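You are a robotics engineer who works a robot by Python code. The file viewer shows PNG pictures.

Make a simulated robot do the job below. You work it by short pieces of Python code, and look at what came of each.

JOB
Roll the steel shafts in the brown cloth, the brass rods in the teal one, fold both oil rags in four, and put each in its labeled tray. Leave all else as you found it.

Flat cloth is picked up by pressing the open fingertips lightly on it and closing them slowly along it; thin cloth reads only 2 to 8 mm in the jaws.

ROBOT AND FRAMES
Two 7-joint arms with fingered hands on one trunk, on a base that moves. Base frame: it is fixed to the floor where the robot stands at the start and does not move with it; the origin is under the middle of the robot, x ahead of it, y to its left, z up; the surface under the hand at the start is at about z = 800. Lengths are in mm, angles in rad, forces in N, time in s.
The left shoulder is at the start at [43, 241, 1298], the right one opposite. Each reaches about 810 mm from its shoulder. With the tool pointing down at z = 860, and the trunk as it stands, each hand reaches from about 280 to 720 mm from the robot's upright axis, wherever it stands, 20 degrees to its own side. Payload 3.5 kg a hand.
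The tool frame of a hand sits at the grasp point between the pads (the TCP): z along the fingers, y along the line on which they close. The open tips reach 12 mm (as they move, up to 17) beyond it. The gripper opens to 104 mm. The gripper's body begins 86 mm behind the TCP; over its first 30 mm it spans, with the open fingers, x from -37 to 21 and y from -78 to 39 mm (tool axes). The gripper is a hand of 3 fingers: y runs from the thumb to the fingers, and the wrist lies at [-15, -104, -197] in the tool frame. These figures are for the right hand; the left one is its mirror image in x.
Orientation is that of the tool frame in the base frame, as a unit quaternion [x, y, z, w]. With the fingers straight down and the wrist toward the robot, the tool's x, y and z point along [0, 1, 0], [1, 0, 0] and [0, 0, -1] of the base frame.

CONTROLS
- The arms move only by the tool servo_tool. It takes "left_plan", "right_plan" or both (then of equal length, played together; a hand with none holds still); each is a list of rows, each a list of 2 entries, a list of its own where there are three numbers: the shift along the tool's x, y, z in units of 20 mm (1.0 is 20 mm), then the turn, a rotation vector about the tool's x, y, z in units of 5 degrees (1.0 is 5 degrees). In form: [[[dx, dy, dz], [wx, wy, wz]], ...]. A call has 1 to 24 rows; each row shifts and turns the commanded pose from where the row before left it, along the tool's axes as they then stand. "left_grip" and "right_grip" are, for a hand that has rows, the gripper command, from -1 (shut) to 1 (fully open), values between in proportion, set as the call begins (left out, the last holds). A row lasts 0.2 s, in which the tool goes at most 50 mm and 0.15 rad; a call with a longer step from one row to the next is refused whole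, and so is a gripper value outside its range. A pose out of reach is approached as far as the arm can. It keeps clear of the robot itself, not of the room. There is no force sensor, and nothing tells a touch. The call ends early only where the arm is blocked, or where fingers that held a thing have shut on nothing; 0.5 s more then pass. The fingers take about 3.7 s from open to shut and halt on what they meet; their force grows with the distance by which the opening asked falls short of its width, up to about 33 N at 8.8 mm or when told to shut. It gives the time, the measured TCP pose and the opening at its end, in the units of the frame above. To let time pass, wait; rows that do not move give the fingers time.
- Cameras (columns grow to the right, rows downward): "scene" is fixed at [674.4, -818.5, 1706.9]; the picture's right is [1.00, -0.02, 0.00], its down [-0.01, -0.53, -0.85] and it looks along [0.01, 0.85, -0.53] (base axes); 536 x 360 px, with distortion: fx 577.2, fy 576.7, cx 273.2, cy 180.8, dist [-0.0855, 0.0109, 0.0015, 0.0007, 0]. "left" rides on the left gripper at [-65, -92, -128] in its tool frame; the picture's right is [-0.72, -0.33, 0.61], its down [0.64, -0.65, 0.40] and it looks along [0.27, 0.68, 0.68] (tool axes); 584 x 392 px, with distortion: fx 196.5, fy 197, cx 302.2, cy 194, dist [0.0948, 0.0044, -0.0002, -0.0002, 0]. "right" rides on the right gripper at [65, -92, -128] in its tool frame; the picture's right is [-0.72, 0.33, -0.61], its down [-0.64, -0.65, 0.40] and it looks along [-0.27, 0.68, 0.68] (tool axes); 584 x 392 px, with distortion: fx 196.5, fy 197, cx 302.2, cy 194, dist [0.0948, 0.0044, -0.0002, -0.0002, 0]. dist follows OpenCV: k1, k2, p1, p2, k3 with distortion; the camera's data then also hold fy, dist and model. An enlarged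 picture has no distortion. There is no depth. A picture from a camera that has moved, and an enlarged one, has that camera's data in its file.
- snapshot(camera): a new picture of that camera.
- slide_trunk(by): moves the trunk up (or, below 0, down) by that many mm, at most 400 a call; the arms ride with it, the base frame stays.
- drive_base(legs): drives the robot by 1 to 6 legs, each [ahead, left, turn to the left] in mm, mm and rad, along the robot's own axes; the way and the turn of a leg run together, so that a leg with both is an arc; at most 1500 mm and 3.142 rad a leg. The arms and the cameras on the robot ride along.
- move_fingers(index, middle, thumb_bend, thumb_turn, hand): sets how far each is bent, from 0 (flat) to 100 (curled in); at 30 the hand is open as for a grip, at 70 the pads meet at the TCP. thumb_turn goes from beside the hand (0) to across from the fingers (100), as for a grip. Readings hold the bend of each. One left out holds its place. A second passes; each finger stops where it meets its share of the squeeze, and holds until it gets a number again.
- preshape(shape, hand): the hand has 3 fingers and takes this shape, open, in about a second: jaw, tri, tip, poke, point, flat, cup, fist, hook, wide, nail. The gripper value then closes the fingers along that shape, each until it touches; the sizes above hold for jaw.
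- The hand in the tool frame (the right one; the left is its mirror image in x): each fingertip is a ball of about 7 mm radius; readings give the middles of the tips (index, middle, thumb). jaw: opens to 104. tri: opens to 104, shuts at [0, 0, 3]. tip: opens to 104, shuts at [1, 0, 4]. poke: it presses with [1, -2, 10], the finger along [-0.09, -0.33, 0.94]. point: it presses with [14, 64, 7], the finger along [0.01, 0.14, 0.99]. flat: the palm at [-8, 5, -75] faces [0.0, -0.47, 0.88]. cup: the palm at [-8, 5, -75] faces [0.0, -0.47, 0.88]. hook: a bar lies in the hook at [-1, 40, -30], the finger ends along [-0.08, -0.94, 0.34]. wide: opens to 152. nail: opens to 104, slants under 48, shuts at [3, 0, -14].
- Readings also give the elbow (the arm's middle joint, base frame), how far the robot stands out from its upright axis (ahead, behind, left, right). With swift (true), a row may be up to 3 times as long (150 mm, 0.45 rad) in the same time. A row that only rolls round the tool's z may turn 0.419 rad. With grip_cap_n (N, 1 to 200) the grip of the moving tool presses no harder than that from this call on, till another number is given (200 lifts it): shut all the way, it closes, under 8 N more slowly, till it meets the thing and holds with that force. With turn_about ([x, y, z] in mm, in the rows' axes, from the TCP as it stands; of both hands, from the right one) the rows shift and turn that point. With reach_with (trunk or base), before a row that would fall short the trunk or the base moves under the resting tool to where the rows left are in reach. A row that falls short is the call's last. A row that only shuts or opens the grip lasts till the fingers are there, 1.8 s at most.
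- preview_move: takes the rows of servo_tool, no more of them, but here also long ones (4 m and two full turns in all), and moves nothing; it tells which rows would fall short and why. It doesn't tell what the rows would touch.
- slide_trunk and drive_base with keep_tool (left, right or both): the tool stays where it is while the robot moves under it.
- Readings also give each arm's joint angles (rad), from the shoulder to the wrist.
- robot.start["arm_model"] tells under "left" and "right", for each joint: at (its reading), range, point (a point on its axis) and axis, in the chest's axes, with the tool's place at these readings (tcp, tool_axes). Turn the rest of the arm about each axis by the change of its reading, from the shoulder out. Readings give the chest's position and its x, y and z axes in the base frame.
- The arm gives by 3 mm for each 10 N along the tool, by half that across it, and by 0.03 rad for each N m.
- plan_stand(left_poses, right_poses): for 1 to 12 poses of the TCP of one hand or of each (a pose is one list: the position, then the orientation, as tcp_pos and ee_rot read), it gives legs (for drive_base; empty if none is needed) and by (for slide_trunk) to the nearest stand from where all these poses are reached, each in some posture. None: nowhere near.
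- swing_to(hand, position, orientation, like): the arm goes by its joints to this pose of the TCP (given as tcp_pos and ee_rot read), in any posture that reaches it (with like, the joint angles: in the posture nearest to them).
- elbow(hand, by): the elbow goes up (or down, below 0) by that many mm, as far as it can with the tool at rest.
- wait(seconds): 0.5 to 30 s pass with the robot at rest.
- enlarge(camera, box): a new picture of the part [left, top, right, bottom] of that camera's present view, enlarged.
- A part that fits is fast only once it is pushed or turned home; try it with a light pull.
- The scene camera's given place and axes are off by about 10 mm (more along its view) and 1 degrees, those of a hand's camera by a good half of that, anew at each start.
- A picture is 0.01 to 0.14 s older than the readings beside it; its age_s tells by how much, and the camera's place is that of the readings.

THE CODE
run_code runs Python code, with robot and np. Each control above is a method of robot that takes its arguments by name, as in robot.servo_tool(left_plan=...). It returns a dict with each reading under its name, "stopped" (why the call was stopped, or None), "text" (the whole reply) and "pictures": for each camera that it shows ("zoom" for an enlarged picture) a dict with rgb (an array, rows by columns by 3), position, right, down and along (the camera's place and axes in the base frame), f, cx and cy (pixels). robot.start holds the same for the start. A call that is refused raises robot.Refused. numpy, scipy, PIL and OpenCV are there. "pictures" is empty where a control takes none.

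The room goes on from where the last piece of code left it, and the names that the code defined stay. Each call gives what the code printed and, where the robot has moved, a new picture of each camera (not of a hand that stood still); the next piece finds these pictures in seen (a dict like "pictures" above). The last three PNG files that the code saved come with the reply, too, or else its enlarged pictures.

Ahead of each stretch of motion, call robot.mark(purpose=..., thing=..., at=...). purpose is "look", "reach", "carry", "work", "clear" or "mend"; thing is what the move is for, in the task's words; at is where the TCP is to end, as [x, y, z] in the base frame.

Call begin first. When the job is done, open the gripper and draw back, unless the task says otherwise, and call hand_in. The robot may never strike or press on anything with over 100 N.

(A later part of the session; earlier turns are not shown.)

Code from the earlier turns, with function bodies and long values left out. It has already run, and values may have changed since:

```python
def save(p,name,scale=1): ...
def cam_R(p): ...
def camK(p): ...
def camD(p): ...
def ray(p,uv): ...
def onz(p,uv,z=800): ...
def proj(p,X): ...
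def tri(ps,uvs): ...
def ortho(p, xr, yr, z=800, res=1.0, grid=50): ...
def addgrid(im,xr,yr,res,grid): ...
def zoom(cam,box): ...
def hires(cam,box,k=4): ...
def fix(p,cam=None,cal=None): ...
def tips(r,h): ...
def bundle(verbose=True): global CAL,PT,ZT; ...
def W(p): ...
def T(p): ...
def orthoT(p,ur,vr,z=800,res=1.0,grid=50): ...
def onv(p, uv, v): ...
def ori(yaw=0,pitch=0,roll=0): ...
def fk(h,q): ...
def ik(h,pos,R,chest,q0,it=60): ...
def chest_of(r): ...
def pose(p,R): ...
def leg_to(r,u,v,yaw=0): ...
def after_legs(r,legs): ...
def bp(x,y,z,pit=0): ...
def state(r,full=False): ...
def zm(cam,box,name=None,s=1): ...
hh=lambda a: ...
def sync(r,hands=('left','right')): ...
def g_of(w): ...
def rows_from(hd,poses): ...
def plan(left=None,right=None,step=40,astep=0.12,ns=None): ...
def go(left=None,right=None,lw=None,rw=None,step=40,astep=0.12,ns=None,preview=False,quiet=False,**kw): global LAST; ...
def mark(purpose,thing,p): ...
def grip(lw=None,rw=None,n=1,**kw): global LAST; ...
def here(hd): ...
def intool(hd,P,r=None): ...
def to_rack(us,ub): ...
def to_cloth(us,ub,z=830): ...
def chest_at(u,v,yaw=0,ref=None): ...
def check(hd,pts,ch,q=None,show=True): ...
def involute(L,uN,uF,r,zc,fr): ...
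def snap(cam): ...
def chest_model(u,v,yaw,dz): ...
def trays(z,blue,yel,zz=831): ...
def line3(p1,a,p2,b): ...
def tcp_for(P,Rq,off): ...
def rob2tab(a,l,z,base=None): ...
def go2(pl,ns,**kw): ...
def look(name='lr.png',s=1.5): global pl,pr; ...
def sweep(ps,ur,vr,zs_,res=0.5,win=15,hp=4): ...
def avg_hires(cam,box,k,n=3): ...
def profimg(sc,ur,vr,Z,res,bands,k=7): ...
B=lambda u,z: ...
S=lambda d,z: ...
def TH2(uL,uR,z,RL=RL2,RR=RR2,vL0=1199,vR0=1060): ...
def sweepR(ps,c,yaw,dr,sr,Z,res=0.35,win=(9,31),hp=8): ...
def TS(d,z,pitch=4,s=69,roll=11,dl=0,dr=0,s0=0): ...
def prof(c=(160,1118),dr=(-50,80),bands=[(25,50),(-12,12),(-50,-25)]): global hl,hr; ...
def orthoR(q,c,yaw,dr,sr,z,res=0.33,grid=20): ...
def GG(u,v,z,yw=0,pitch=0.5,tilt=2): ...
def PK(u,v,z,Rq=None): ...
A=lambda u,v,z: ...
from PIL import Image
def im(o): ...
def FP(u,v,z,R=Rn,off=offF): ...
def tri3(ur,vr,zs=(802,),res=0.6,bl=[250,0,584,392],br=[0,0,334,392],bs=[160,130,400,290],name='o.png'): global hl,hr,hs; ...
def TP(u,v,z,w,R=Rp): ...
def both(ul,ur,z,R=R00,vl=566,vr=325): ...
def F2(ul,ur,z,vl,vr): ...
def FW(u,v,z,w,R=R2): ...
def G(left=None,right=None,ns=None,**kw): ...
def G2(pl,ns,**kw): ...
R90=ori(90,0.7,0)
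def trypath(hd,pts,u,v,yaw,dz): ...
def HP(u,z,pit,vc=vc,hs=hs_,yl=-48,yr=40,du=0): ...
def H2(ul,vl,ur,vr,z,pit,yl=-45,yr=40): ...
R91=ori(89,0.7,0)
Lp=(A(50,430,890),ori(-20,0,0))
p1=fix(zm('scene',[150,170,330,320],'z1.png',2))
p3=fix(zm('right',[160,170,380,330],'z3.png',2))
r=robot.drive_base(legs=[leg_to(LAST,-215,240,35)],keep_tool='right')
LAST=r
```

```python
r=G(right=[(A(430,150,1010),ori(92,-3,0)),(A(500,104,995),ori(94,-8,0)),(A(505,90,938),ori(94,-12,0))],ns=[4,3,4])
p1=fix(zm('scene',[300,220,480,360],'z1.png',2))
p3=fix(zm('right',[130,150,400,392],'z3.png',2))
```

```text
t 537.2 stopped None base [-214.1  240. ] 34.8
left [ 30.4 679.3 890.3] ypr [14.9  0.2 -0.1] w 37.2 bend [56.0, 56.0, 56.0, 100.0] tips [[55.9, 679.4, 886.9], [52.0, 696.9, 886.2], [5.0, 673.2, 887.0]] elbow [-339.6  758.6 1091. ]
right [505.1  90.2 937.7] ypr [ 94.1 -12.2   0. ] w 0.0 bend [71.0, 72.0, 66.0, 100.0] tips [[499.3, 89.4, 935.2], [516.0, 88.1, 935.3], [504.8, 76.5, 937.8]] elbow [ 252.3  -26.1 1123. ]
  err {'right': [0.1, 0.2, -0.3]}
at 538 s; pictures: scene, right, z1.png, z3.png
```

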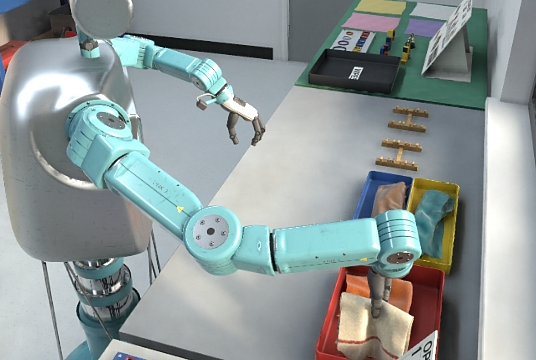

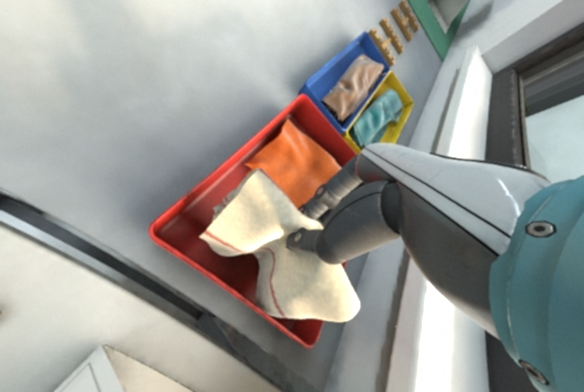

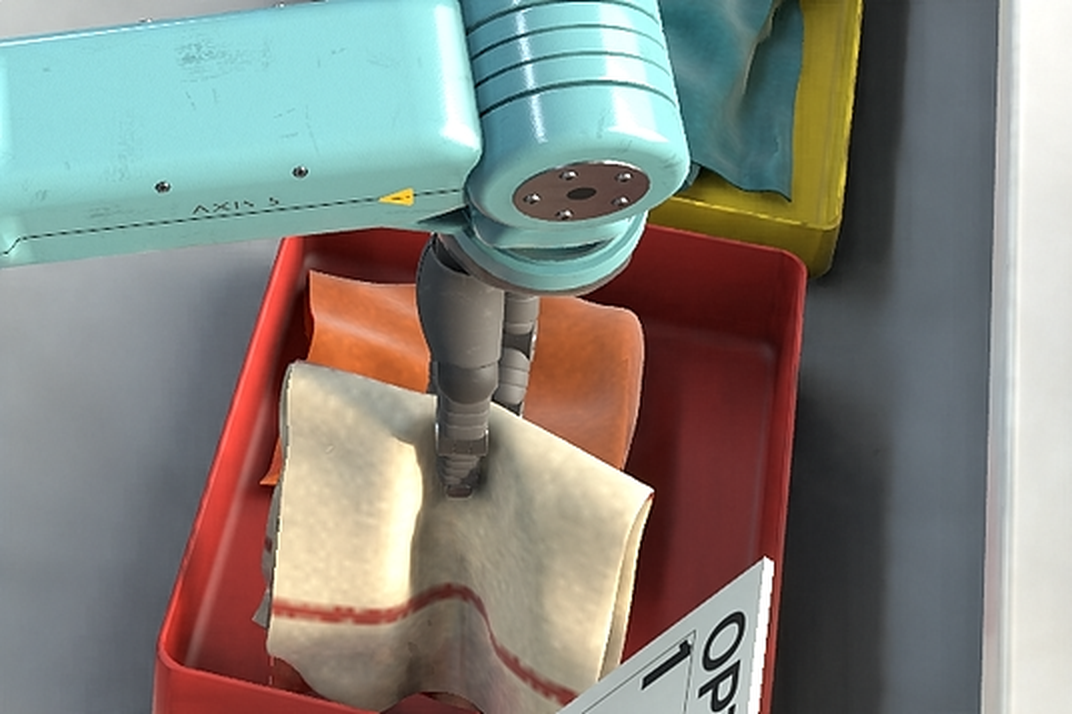

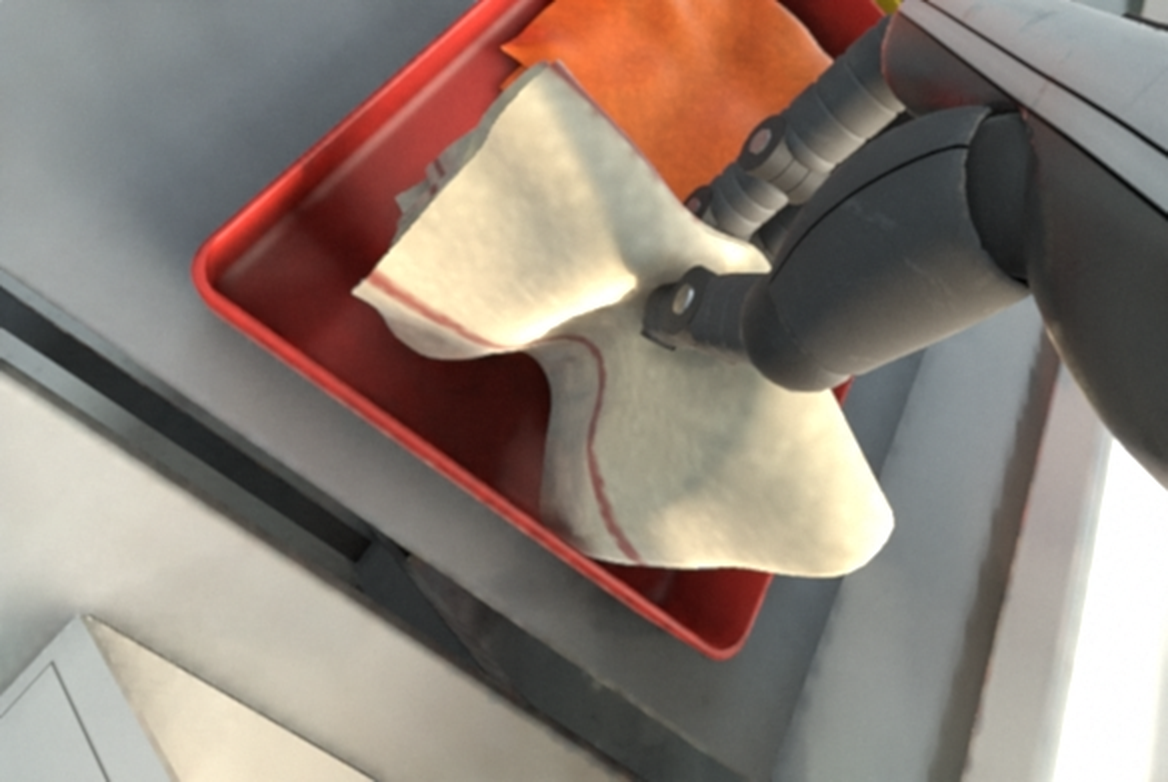

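```python
r=G(right=[(A(505,102,916),ori(94,-14,0)),(A(505,130,891),ori(93,-8,-1)),(A(505,160,863),ori(92,4,-2)),(A(505,184,840),ori(91,16,-3))],ns=[3,3,3,3])
p1=fix(zm('scene',[300,220,480,360],'z1.png',2))
p3=fix(zm('right',[100,130,400,392],'z3.png',2))
```

```text
t 540.8 stopped None base [-214.1  240. ] 34.8
left [ 30.5 679.5 890.2] ypr [14.9  0.2 -0.1] w 37.2 bend [56.0, 56.0, 56.0, 100.0] tips [[56.1, 679.6, 886.8], [52.2, 697.1, 886.1], [5.2, 673.4, 886.9]] elbow [-339.6  758.6 1091. ]
right [505.5 184.5 840.5] ypr [91.  15.9 -2.8] w 0.0 bend [71.0, 72.0, 66.0, 100.0] tips [[499.7, 185.3, 837.9], [516.4, 183.1, 837.6], [504.6, 172.4, 834.1]] elbow [ 240.3   12.1 1060. ]
  err {'right': [0.5, 0.5, 0.5]}
at 541 s; pictures: scene, right, z1.png, z3.png
```

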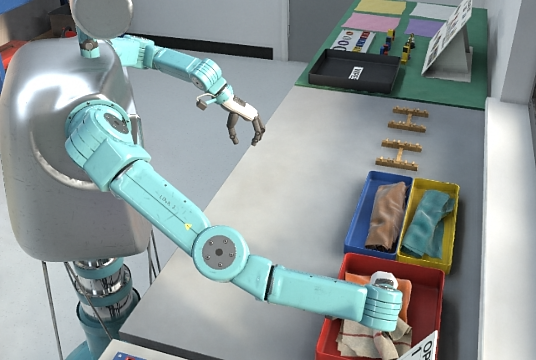

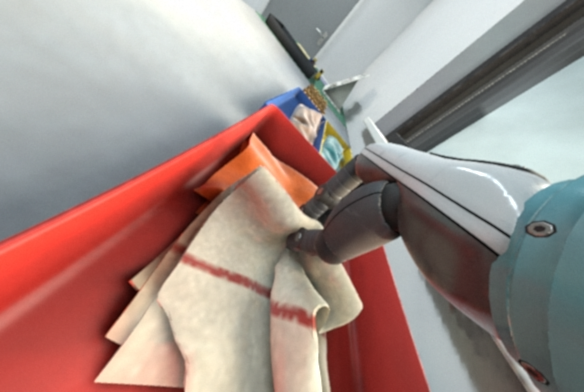

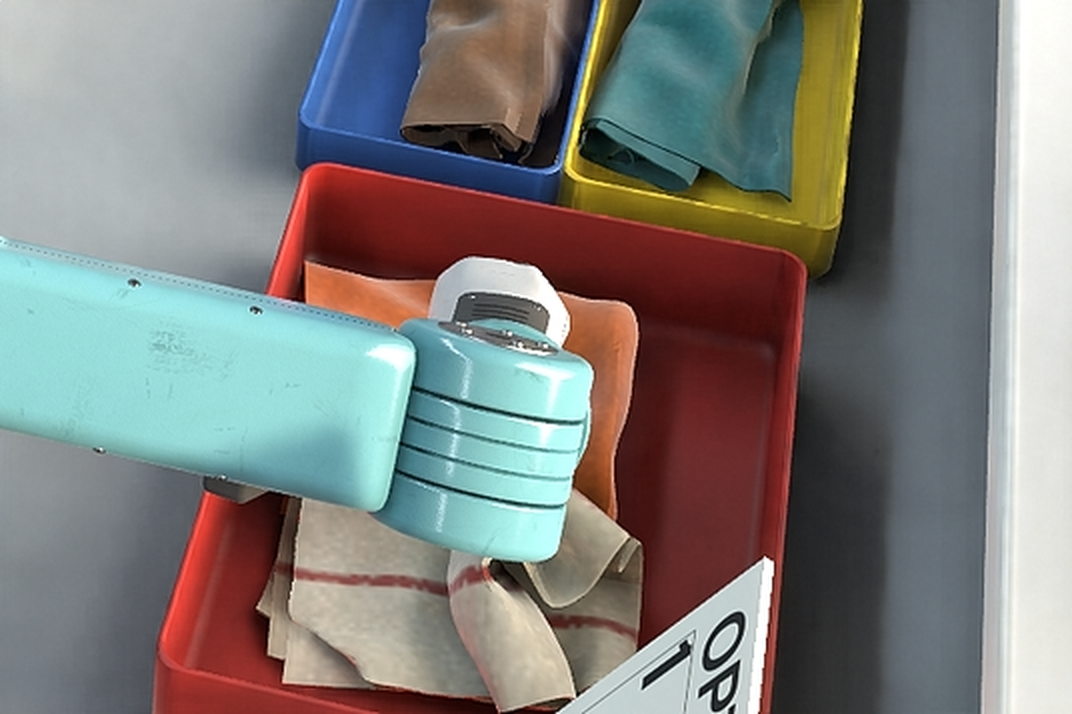

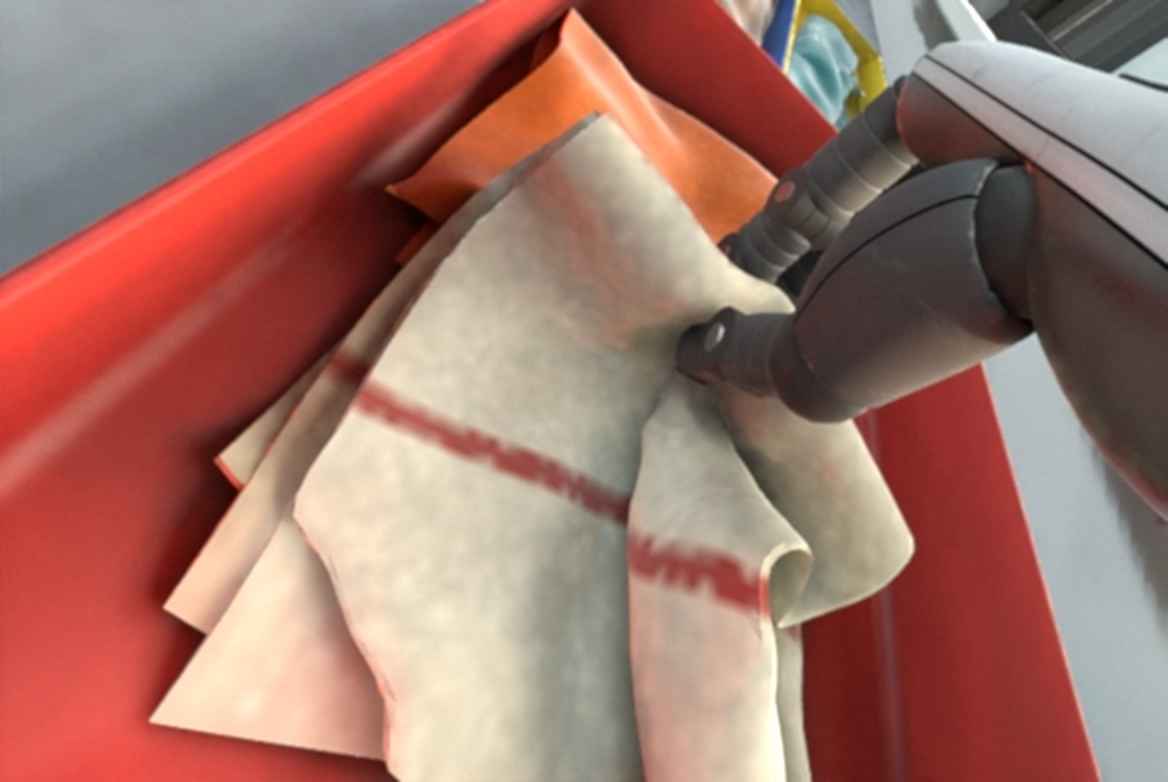

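```python
mark('clear','cream oil rag',A(480,195,935))
r=G(right=[(A(505,188,843),ori(93,16,-3)),(A(505,192,852),ori(93,14,-3)),(A(498,195,895),ori(88,6,-2)),(A(480,200,940),ori(80,0,0))],ns=[4,2,3,3],rw=36)
p1=fix(zm('scene',[300,240,480,360],'z1.png',2))
p3=fix(zm('right',[100,170,400,392],'z3.png',2))
```

```text
t 543.9 stopped None base [-214.1  240. ] 34.8
left [ 30.5 679.4 890.2] ypr [14.9  0.2 -0.1] w 37.2 bend [56.0, 56.0, 56.0, 100.0] tips [[56.0, 679.4, 886.8], [52.1, 696.9, 886.1], [5.1, 673.2, 886.9]] elbow [-339.6  758.6 1091. ]
right [480.5 200.6 940.1] ypr [79.9 -0.1 -0.1] w 36.0 bend [56.0, 56.0, 56.0, 100.0] tips [[478.0, 226.6, 936.3], [495.6, 223.2, 935.5], [476.3, 174.7, 937.1]] elbow [ 236.3  -41.1 1095. ]
  err {'right': [0.5, 0.6, 0.1]}
at 544 s; pictures: scene, right, z1.png, z3.png
```

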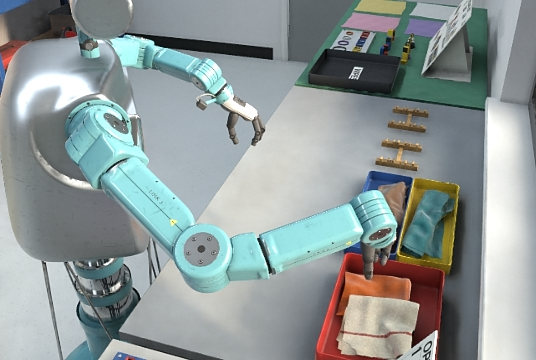

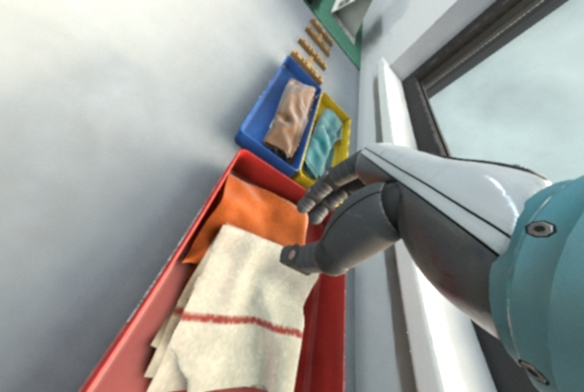

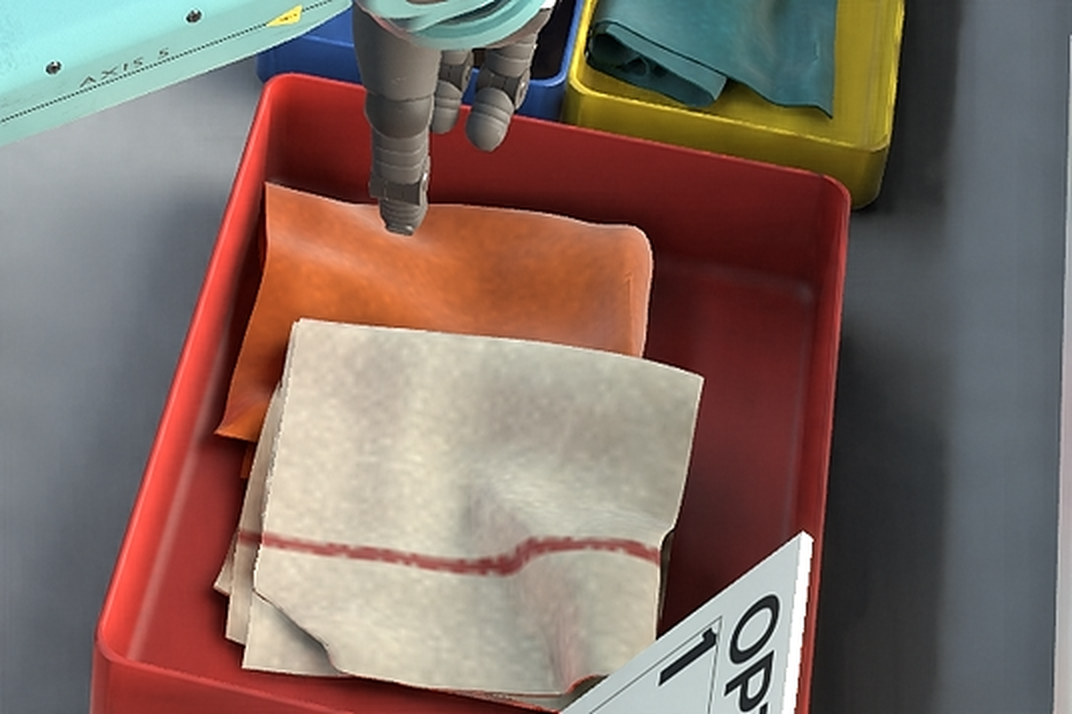

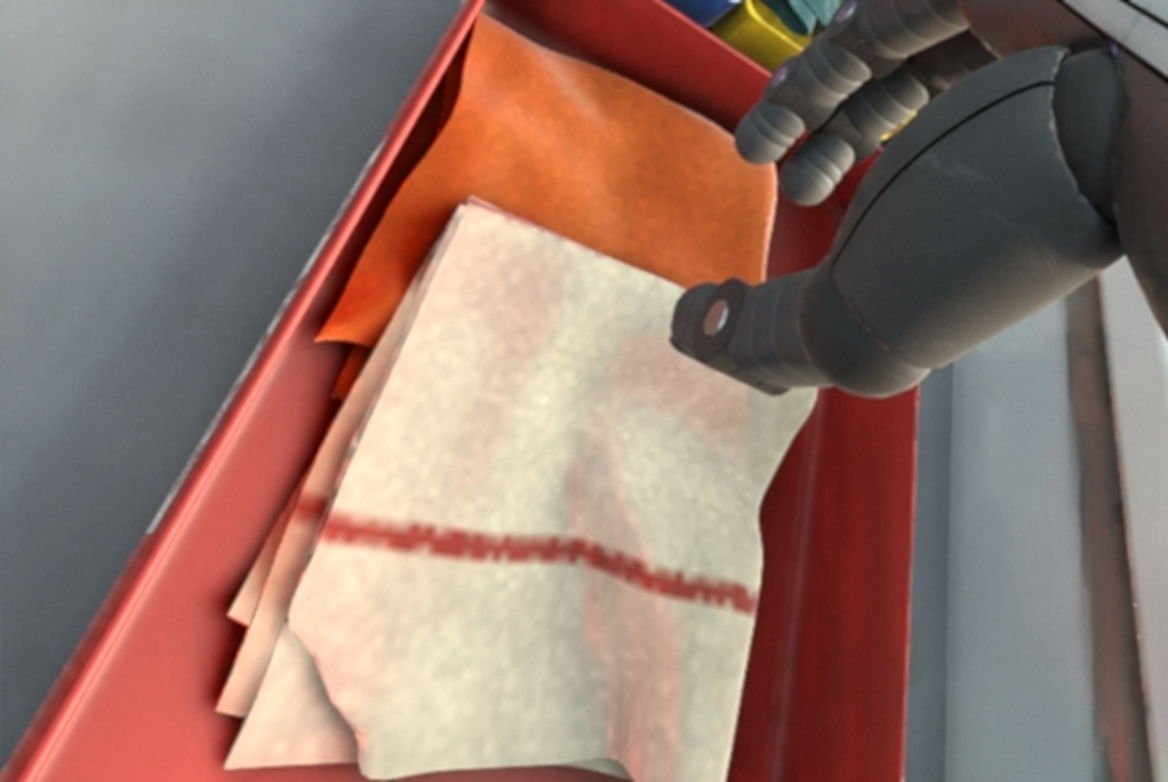

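```python
p1=fix(zm('scene',[328,326,378,360],'z1.png',2))
p3=fix(zm('right',[130,325,220,392],'z3.png',2))
```

```text
at 544 s; pictures: z1.png, z3.png
```

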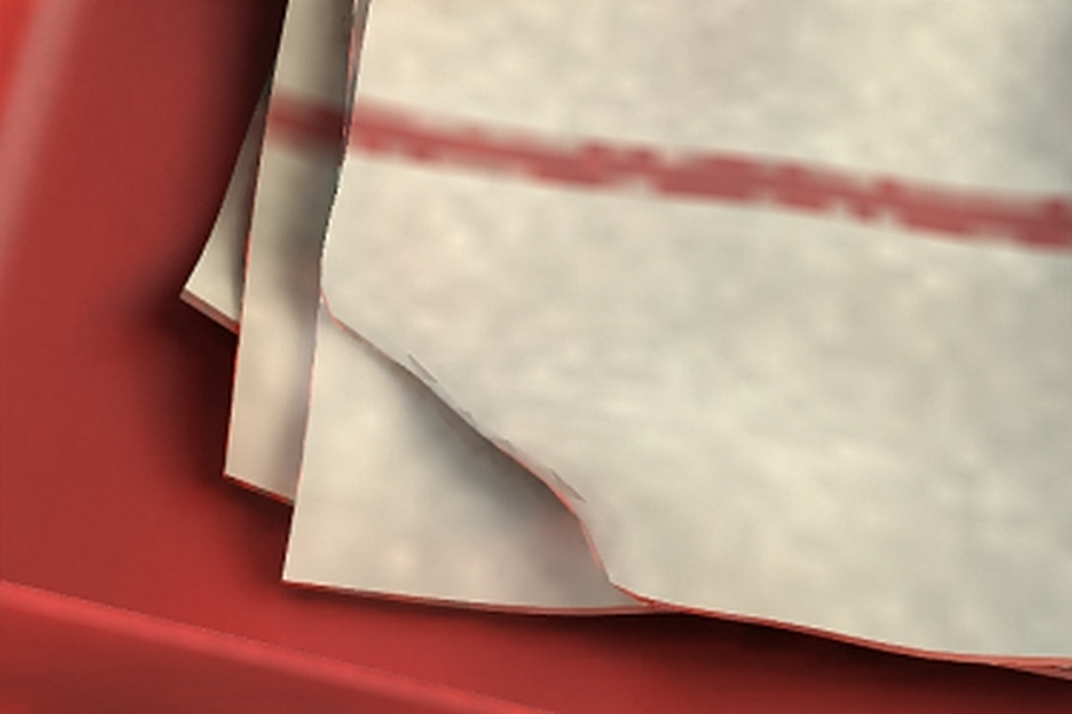

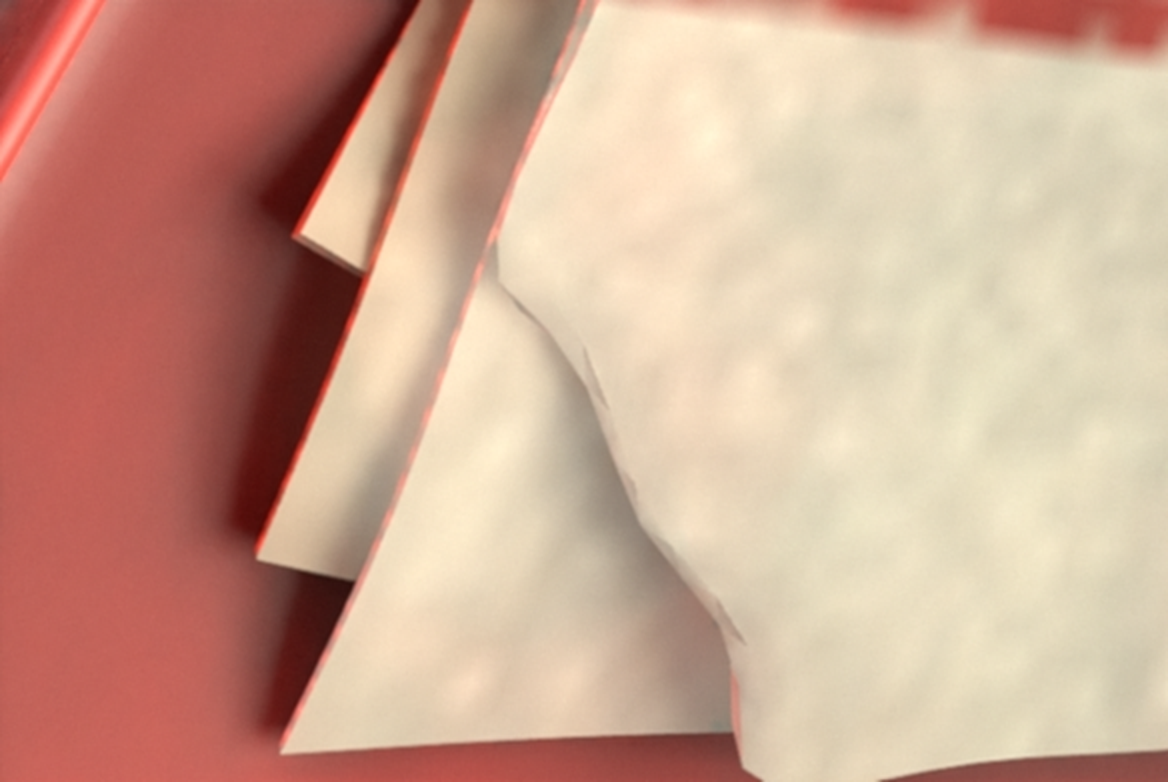

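```python
for n,a,b in [('c4',(182,293),(294,235)),('c3',(225,475),(256,556)),('c2',(284,580),(281,752)),('d1',(325,305),(499,275)),('d2',(612,583),(743,767)),('dm',(497,440),(640,520))]:
    X=tri([p1,p3],[a,b]); print(n,np.round(T(X[0])),np.round(X[1],1))
pa=fix(zm('scene',[300,240,480,360],'z1.png',2)); pb=fix(zm('right',[100,170,400,392],'z3.png',2))
for n,a,b in [('fold near',(299,320),(470,198)),('stripe near',(262,539),(322,524)),('stripe far',(660,557),(754,603)),('stripe bump',(570,541),(660,585)),('orange FL',(266,183),(480,15)),('orange NR',(216,434),(316,341))]:
    X=tri([pa,pb],[a,b]); print(n,np.round(T(X[0])),np.round(X[1],1))
```

```text
c4 [434. 106. 809.] [1. 1.]
c3 [443.  88. 806.] [1.1 1.1]
c2 [451.  78. 805.] [1.1 1.1]
d1 [448. 106. 812.] [1.3 1.3]
d2 [481.  81. 812.] [1.1 1.1]
dm [467.  94. 812.] [0.4 0.4]
fold near [438. 226. 824.] [1.4 1.4]
stripe near [445. 129. 812.] [0.5 0.5]
stripe far [576. 139. 837.] [0.3 0.3]
stripe bump [545. 138. 833.] [2.3 2.3]
orange FL [411. 292. 827.] [0.9 0.9]
orange NR [420. 170. 814.] [0.8 0.8]
at 544 s; pictures: z1.png, z3.png
```

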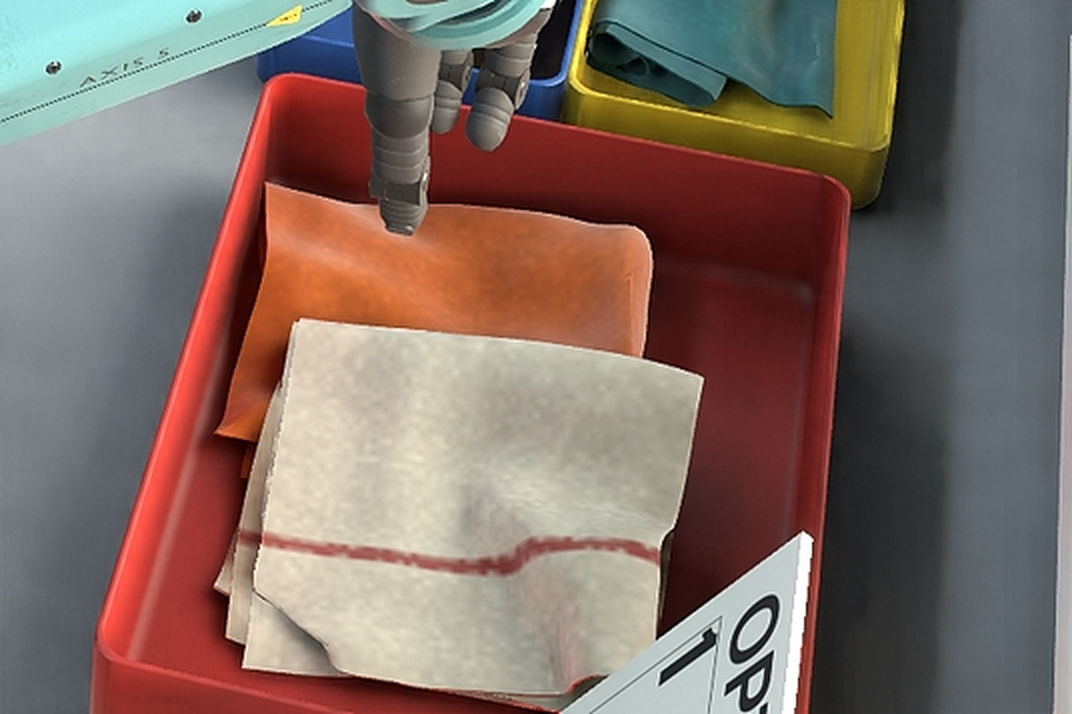

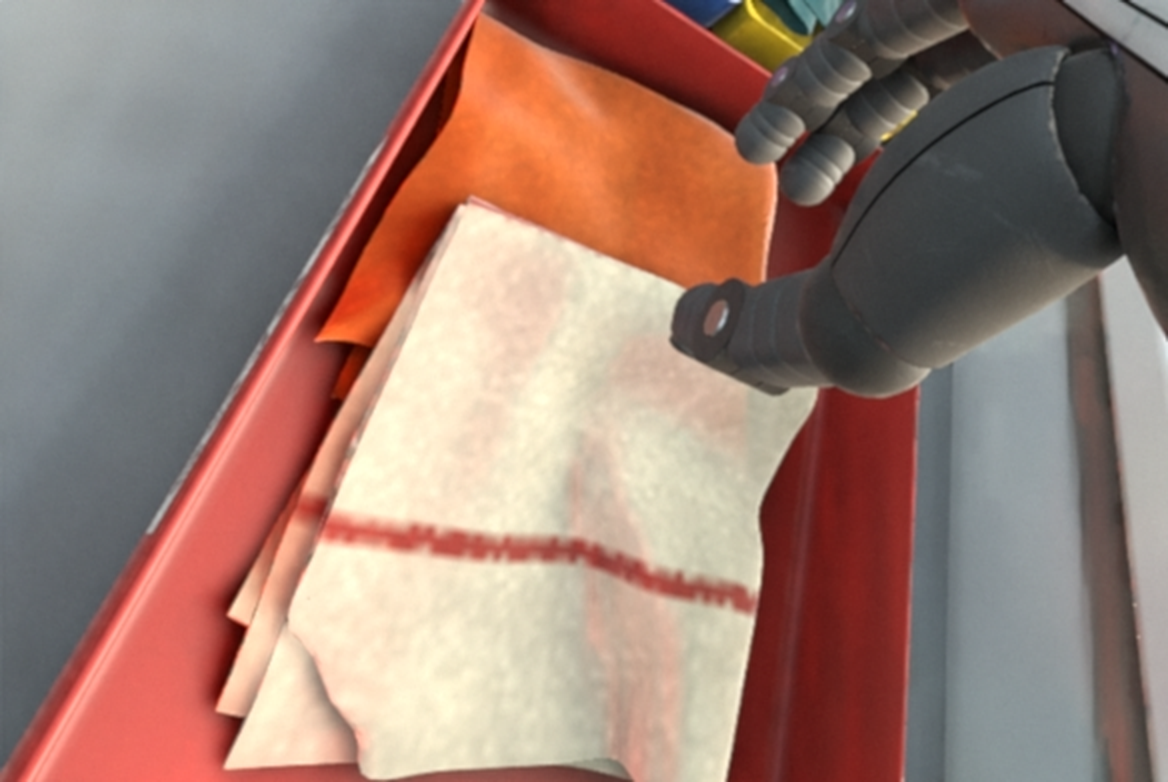

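```python
for n,a,b in [('kink',(677,525),(762,505)),('kink2',(663,537),(758,520)),('ridge low',(570,684),(605,759))]:
    X=tri([pa,pb],[a,b]); print(n,np.round(T(X[0])),np.round(X[1],1))
for z in (825,835,845): print(z,np.round(T(onz(pa,[(704,377)],z)[0])))
p1=fix(zm('scene',[370,295,430,355],'z1.png',2))
p2=fix(zm('scene',[340,165,470,275],'z2.png',2))
trypath('right',[(A(545,165,900),ori(70,0,-10)),(A(555,160,828),ori(70,0,-14))],-214.1,240,34.8,-100)
```

```text
kink [581. 169. 824.] [1.7 1.7]
kink2 [578. 163. 826.] [3.2 3.2]
ridge low [552.  94. 814.] [2.8 2.8]
825 [582. 240. 825.]
835 [582. 229. 835.]
845 [581. 219. 845.]
base -214.1 240 34.8 -100
right [545.0, 165.0, 900.0] err 0.2 0.0 [0.91, 0.97, -0.54, 1.11, 1.4, -1.09, -0.86] elbow [234.0, -36.0, 1085.0]
right [555.0, 160.0, 828.0] err 0.0 0.0 [0.83, 0.89, -0.54, 0.97, 1.38, -0.91, -1.01] elbow [227.0, -21.0, 1058.0]
at 544 s; pictures: z1.png, z2.png
```

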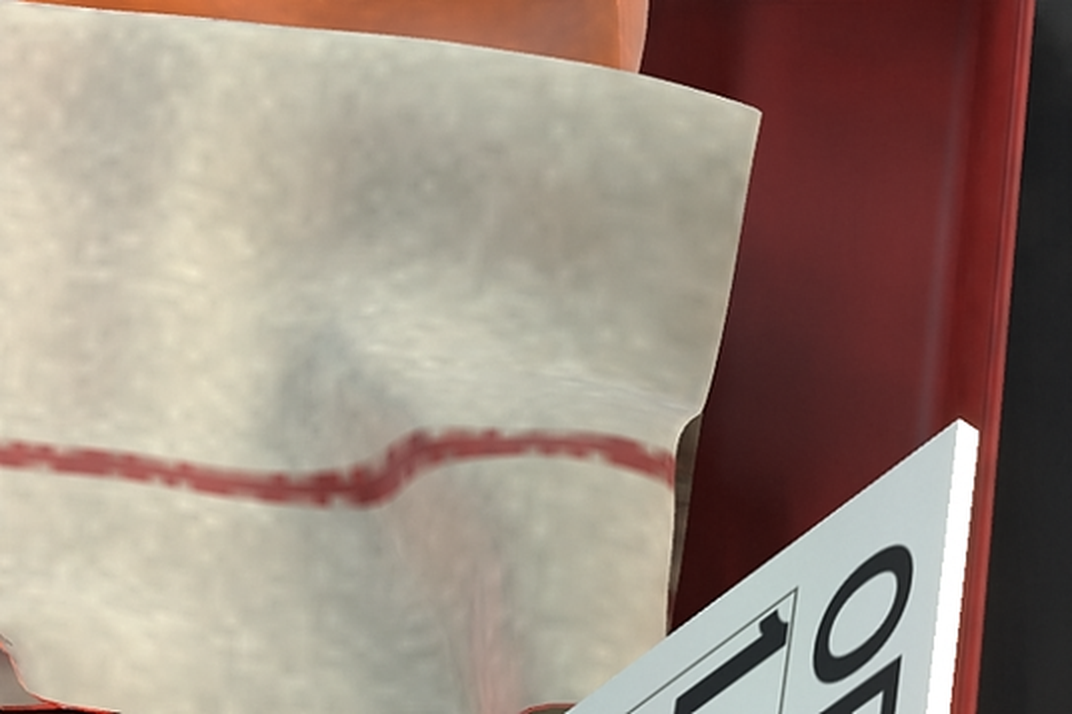

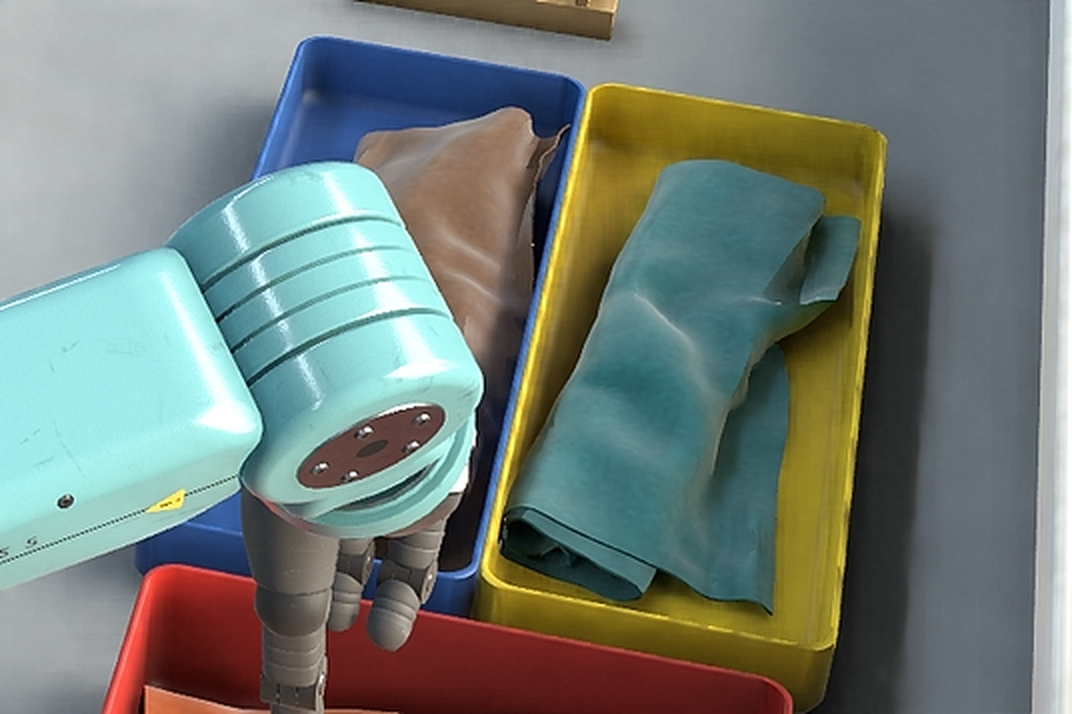

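```python
Rt=ori(75,5,-12)
mark('work','cream oil rag',A(553,152,827))
r=G(right=[(A(540,160,890),Rt),(A(551,152,845),Rt),(A(555,152,826),Rt)],ns=[3,2,3],rw=62)
mark('clear','cream oil rag',A(380,210,960))
r=G(right=[(A(552,153,850),Rt),(A(520,165,915),ori(72,3,-8)),(A(400,215,965),ori(55,0,0))],ns=[2,2,4],rw=80)
p1=fix(zm('scene',[300,240,480,360],'z1.png',2))
p3=fix(zm('right',[200,100,420,392],'z3.png',2))
```

```text
t 545.8 stopped None base [-214.1  240. ] 34.8
left [ 30.5 679.5 890.2] ypr [14.9  0.2 -0.1] w 37.2 bend [56.0, 56.0, 56.0, 100.0] tips [[56.1, 679.6, 886.8], [52.2, 697.1, 886.1], [5.2, 673.4, 886.9]] elbow [-339.6  758.6 1091. ]
right [555.1 153.1 825.9] ypr [ 74.9   5.1 -11.7] w 60.6 bend [46.0, 46.0, 47.0, 100.0] tips [[560.2, 192.0, 823.9], [575.2, 186.7, 827.0], [545.6, 114.8, 819.3]] elbow [ 228.5  -15.2 1055. ]
  err {'right': [0.1, 1.1, -0.1]}
t 548.0 stopped None base [-214.1  240. ] 34.8
left [ 30.6 679.3 890.2] ypr [14.9  0.1 -0.1] w 37.2 bend [56.0, 56.0, 56.0, 100.0] tips [[56.1, 679.4, 886.7], [52.2, 696.9, 886.0], [5.2, 673.2, 887.0]] elbow [-339.6  758.6 1091. ]
right [400.2 215.4 964.3] ypr [54.9  0.1 -0.1] w 81.0 bend [39.0, 39.0, 39.0, 99.0] tips [[421.6, 257.3, 959.4], [436.0, 248.2, 959.7], [372.1, 175.8, 961.7]] elbow [ 201.1 -111.3 1126. ]
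  err {'right': [0.2, 0.4, -0.7]}
at 548 s; pictures: scene, right, z1.png, z3.png
```

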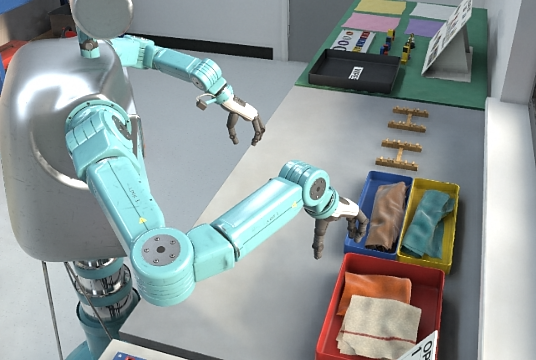

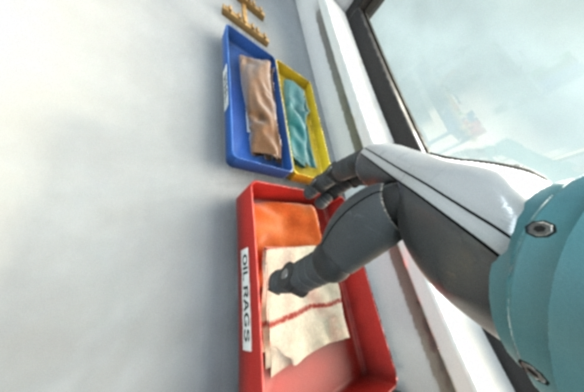

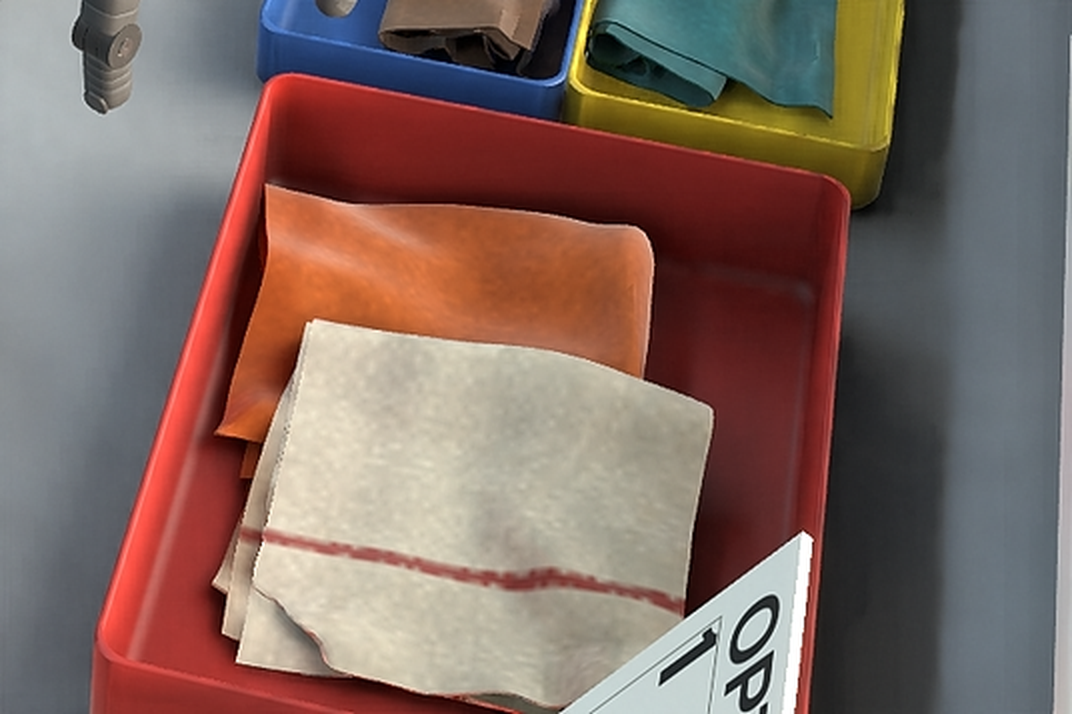

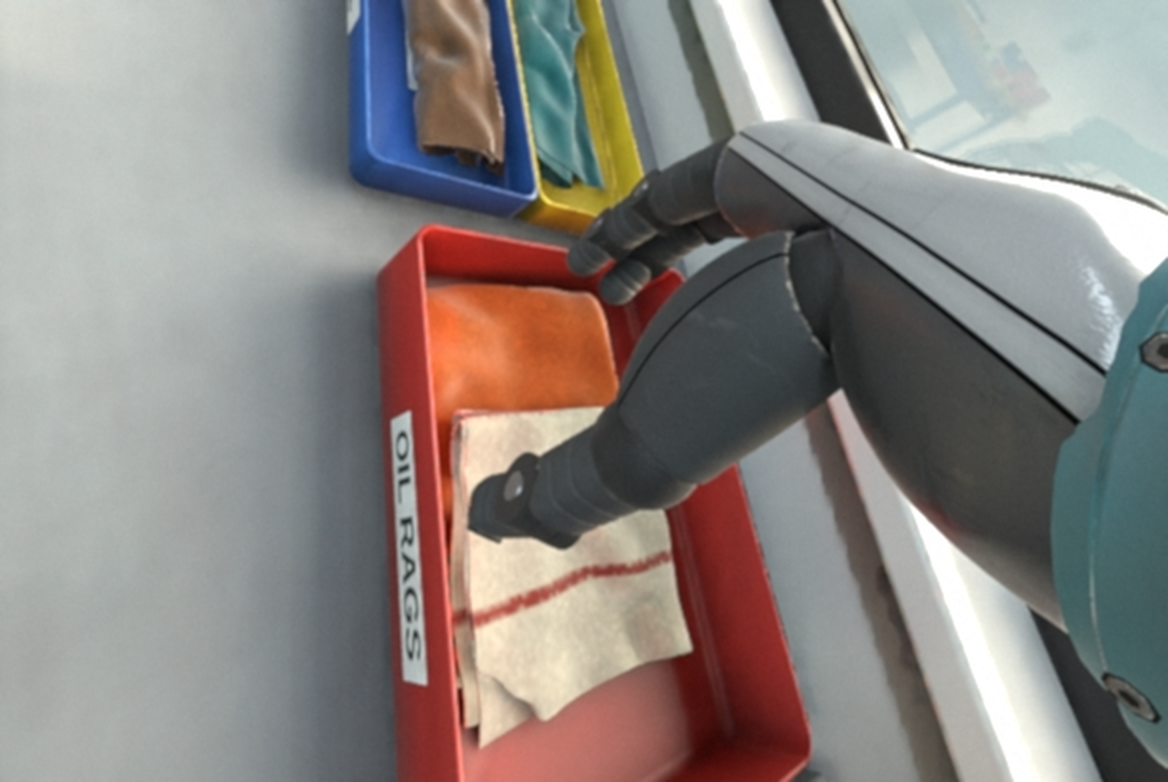

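```python
p1=fix(zm('scene',[335,160,475,280],'z1.png',2))
p3=fix(zm('right',[205,10,345,190],'z2.png',2))
a=robot.start['pictures']['scene']['rgb']; b=snap('scene')['rgb']
Image.fromarray(np.hstack([a,b]).astype('uint8')).resize((536*3,540),Image.LANCZOS).save('o.png')
```

```text
at 548 s; pictures: z1.png, z2.png, o.png
```

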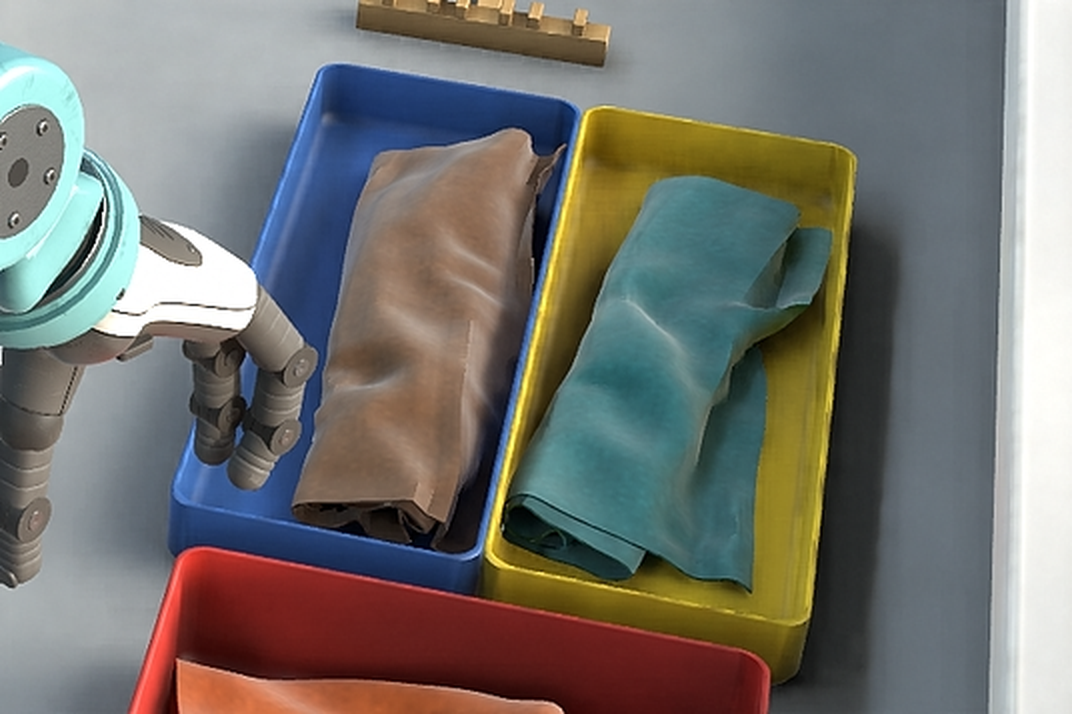

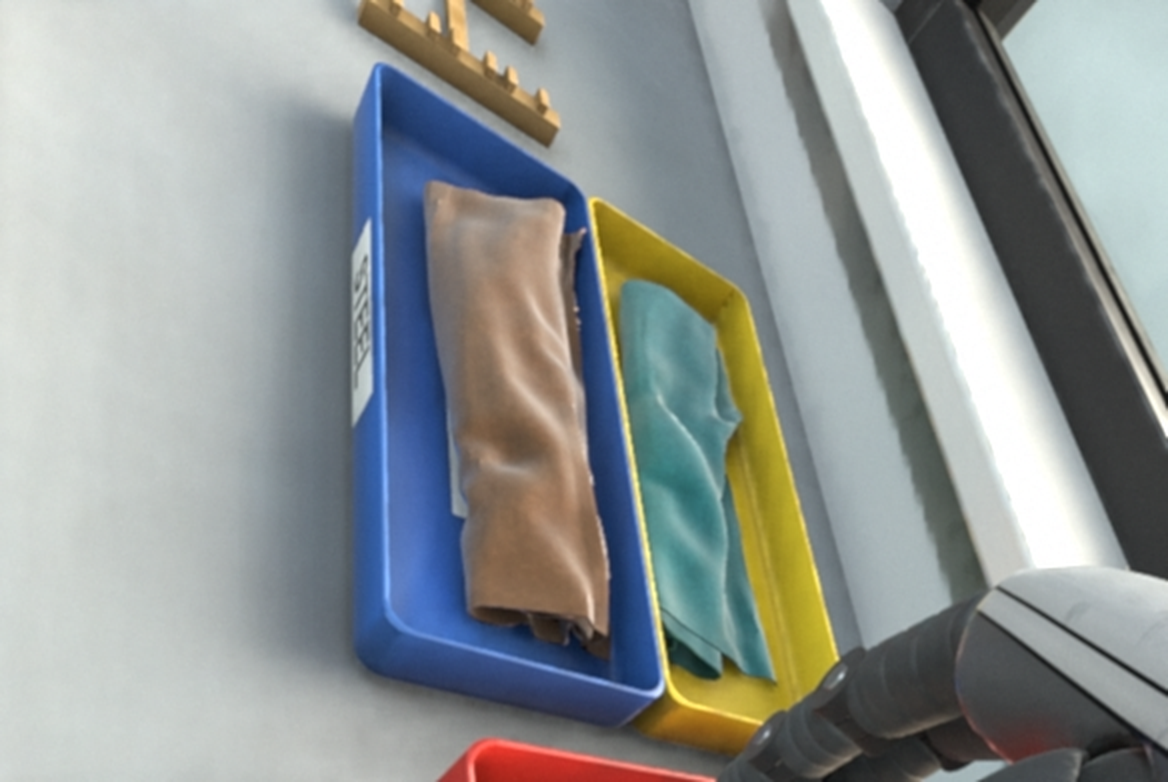

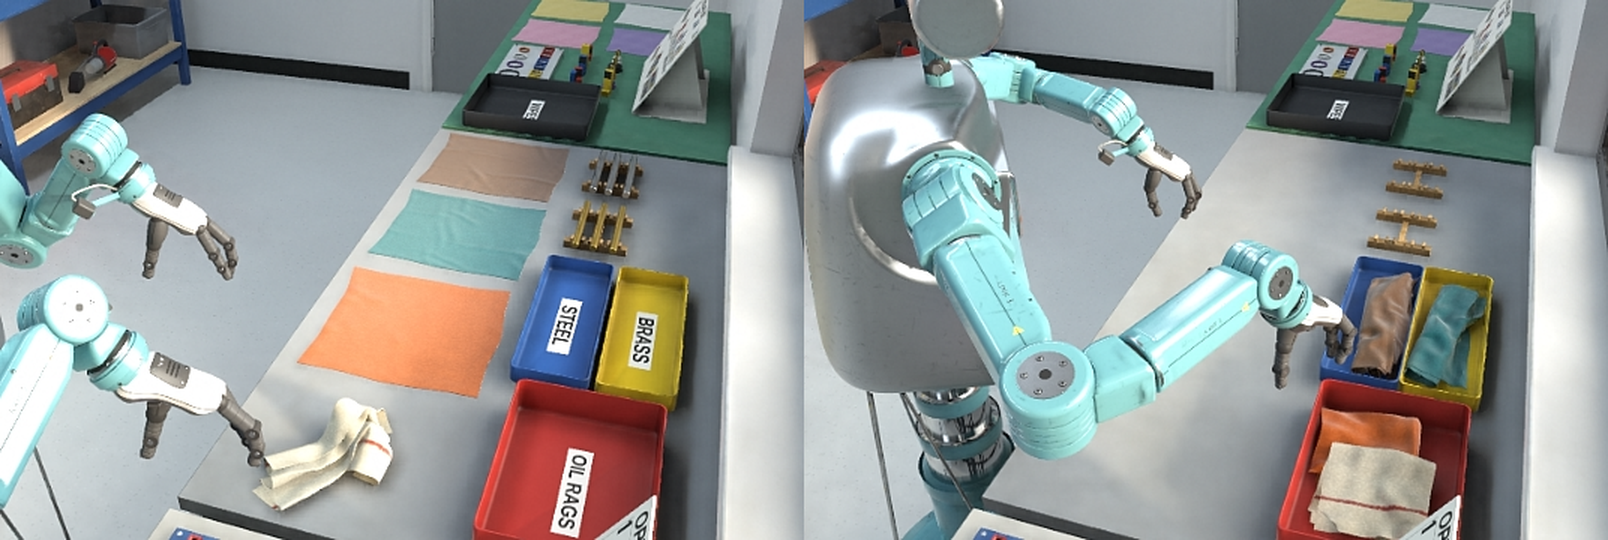

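```python
hs=fix(hires('scene',[350,165,470,280],5)); hr=fix(hires('right',[215,10,345,190],5))
rows=[np.hstack([im(orthoT(q,(380,650),(360,740),z=z,res=0.5,grid=20)) for q in (hs,hr)]) for z in (805,820)]
Image.fromarray(np.vstack(rows).astype('uint8')).save('o.png')
pz=fix(zm('scene',[395,235,445,268],'z1.png',2))
```

```text
at 548 s; pictures: o.png, z1.png
```

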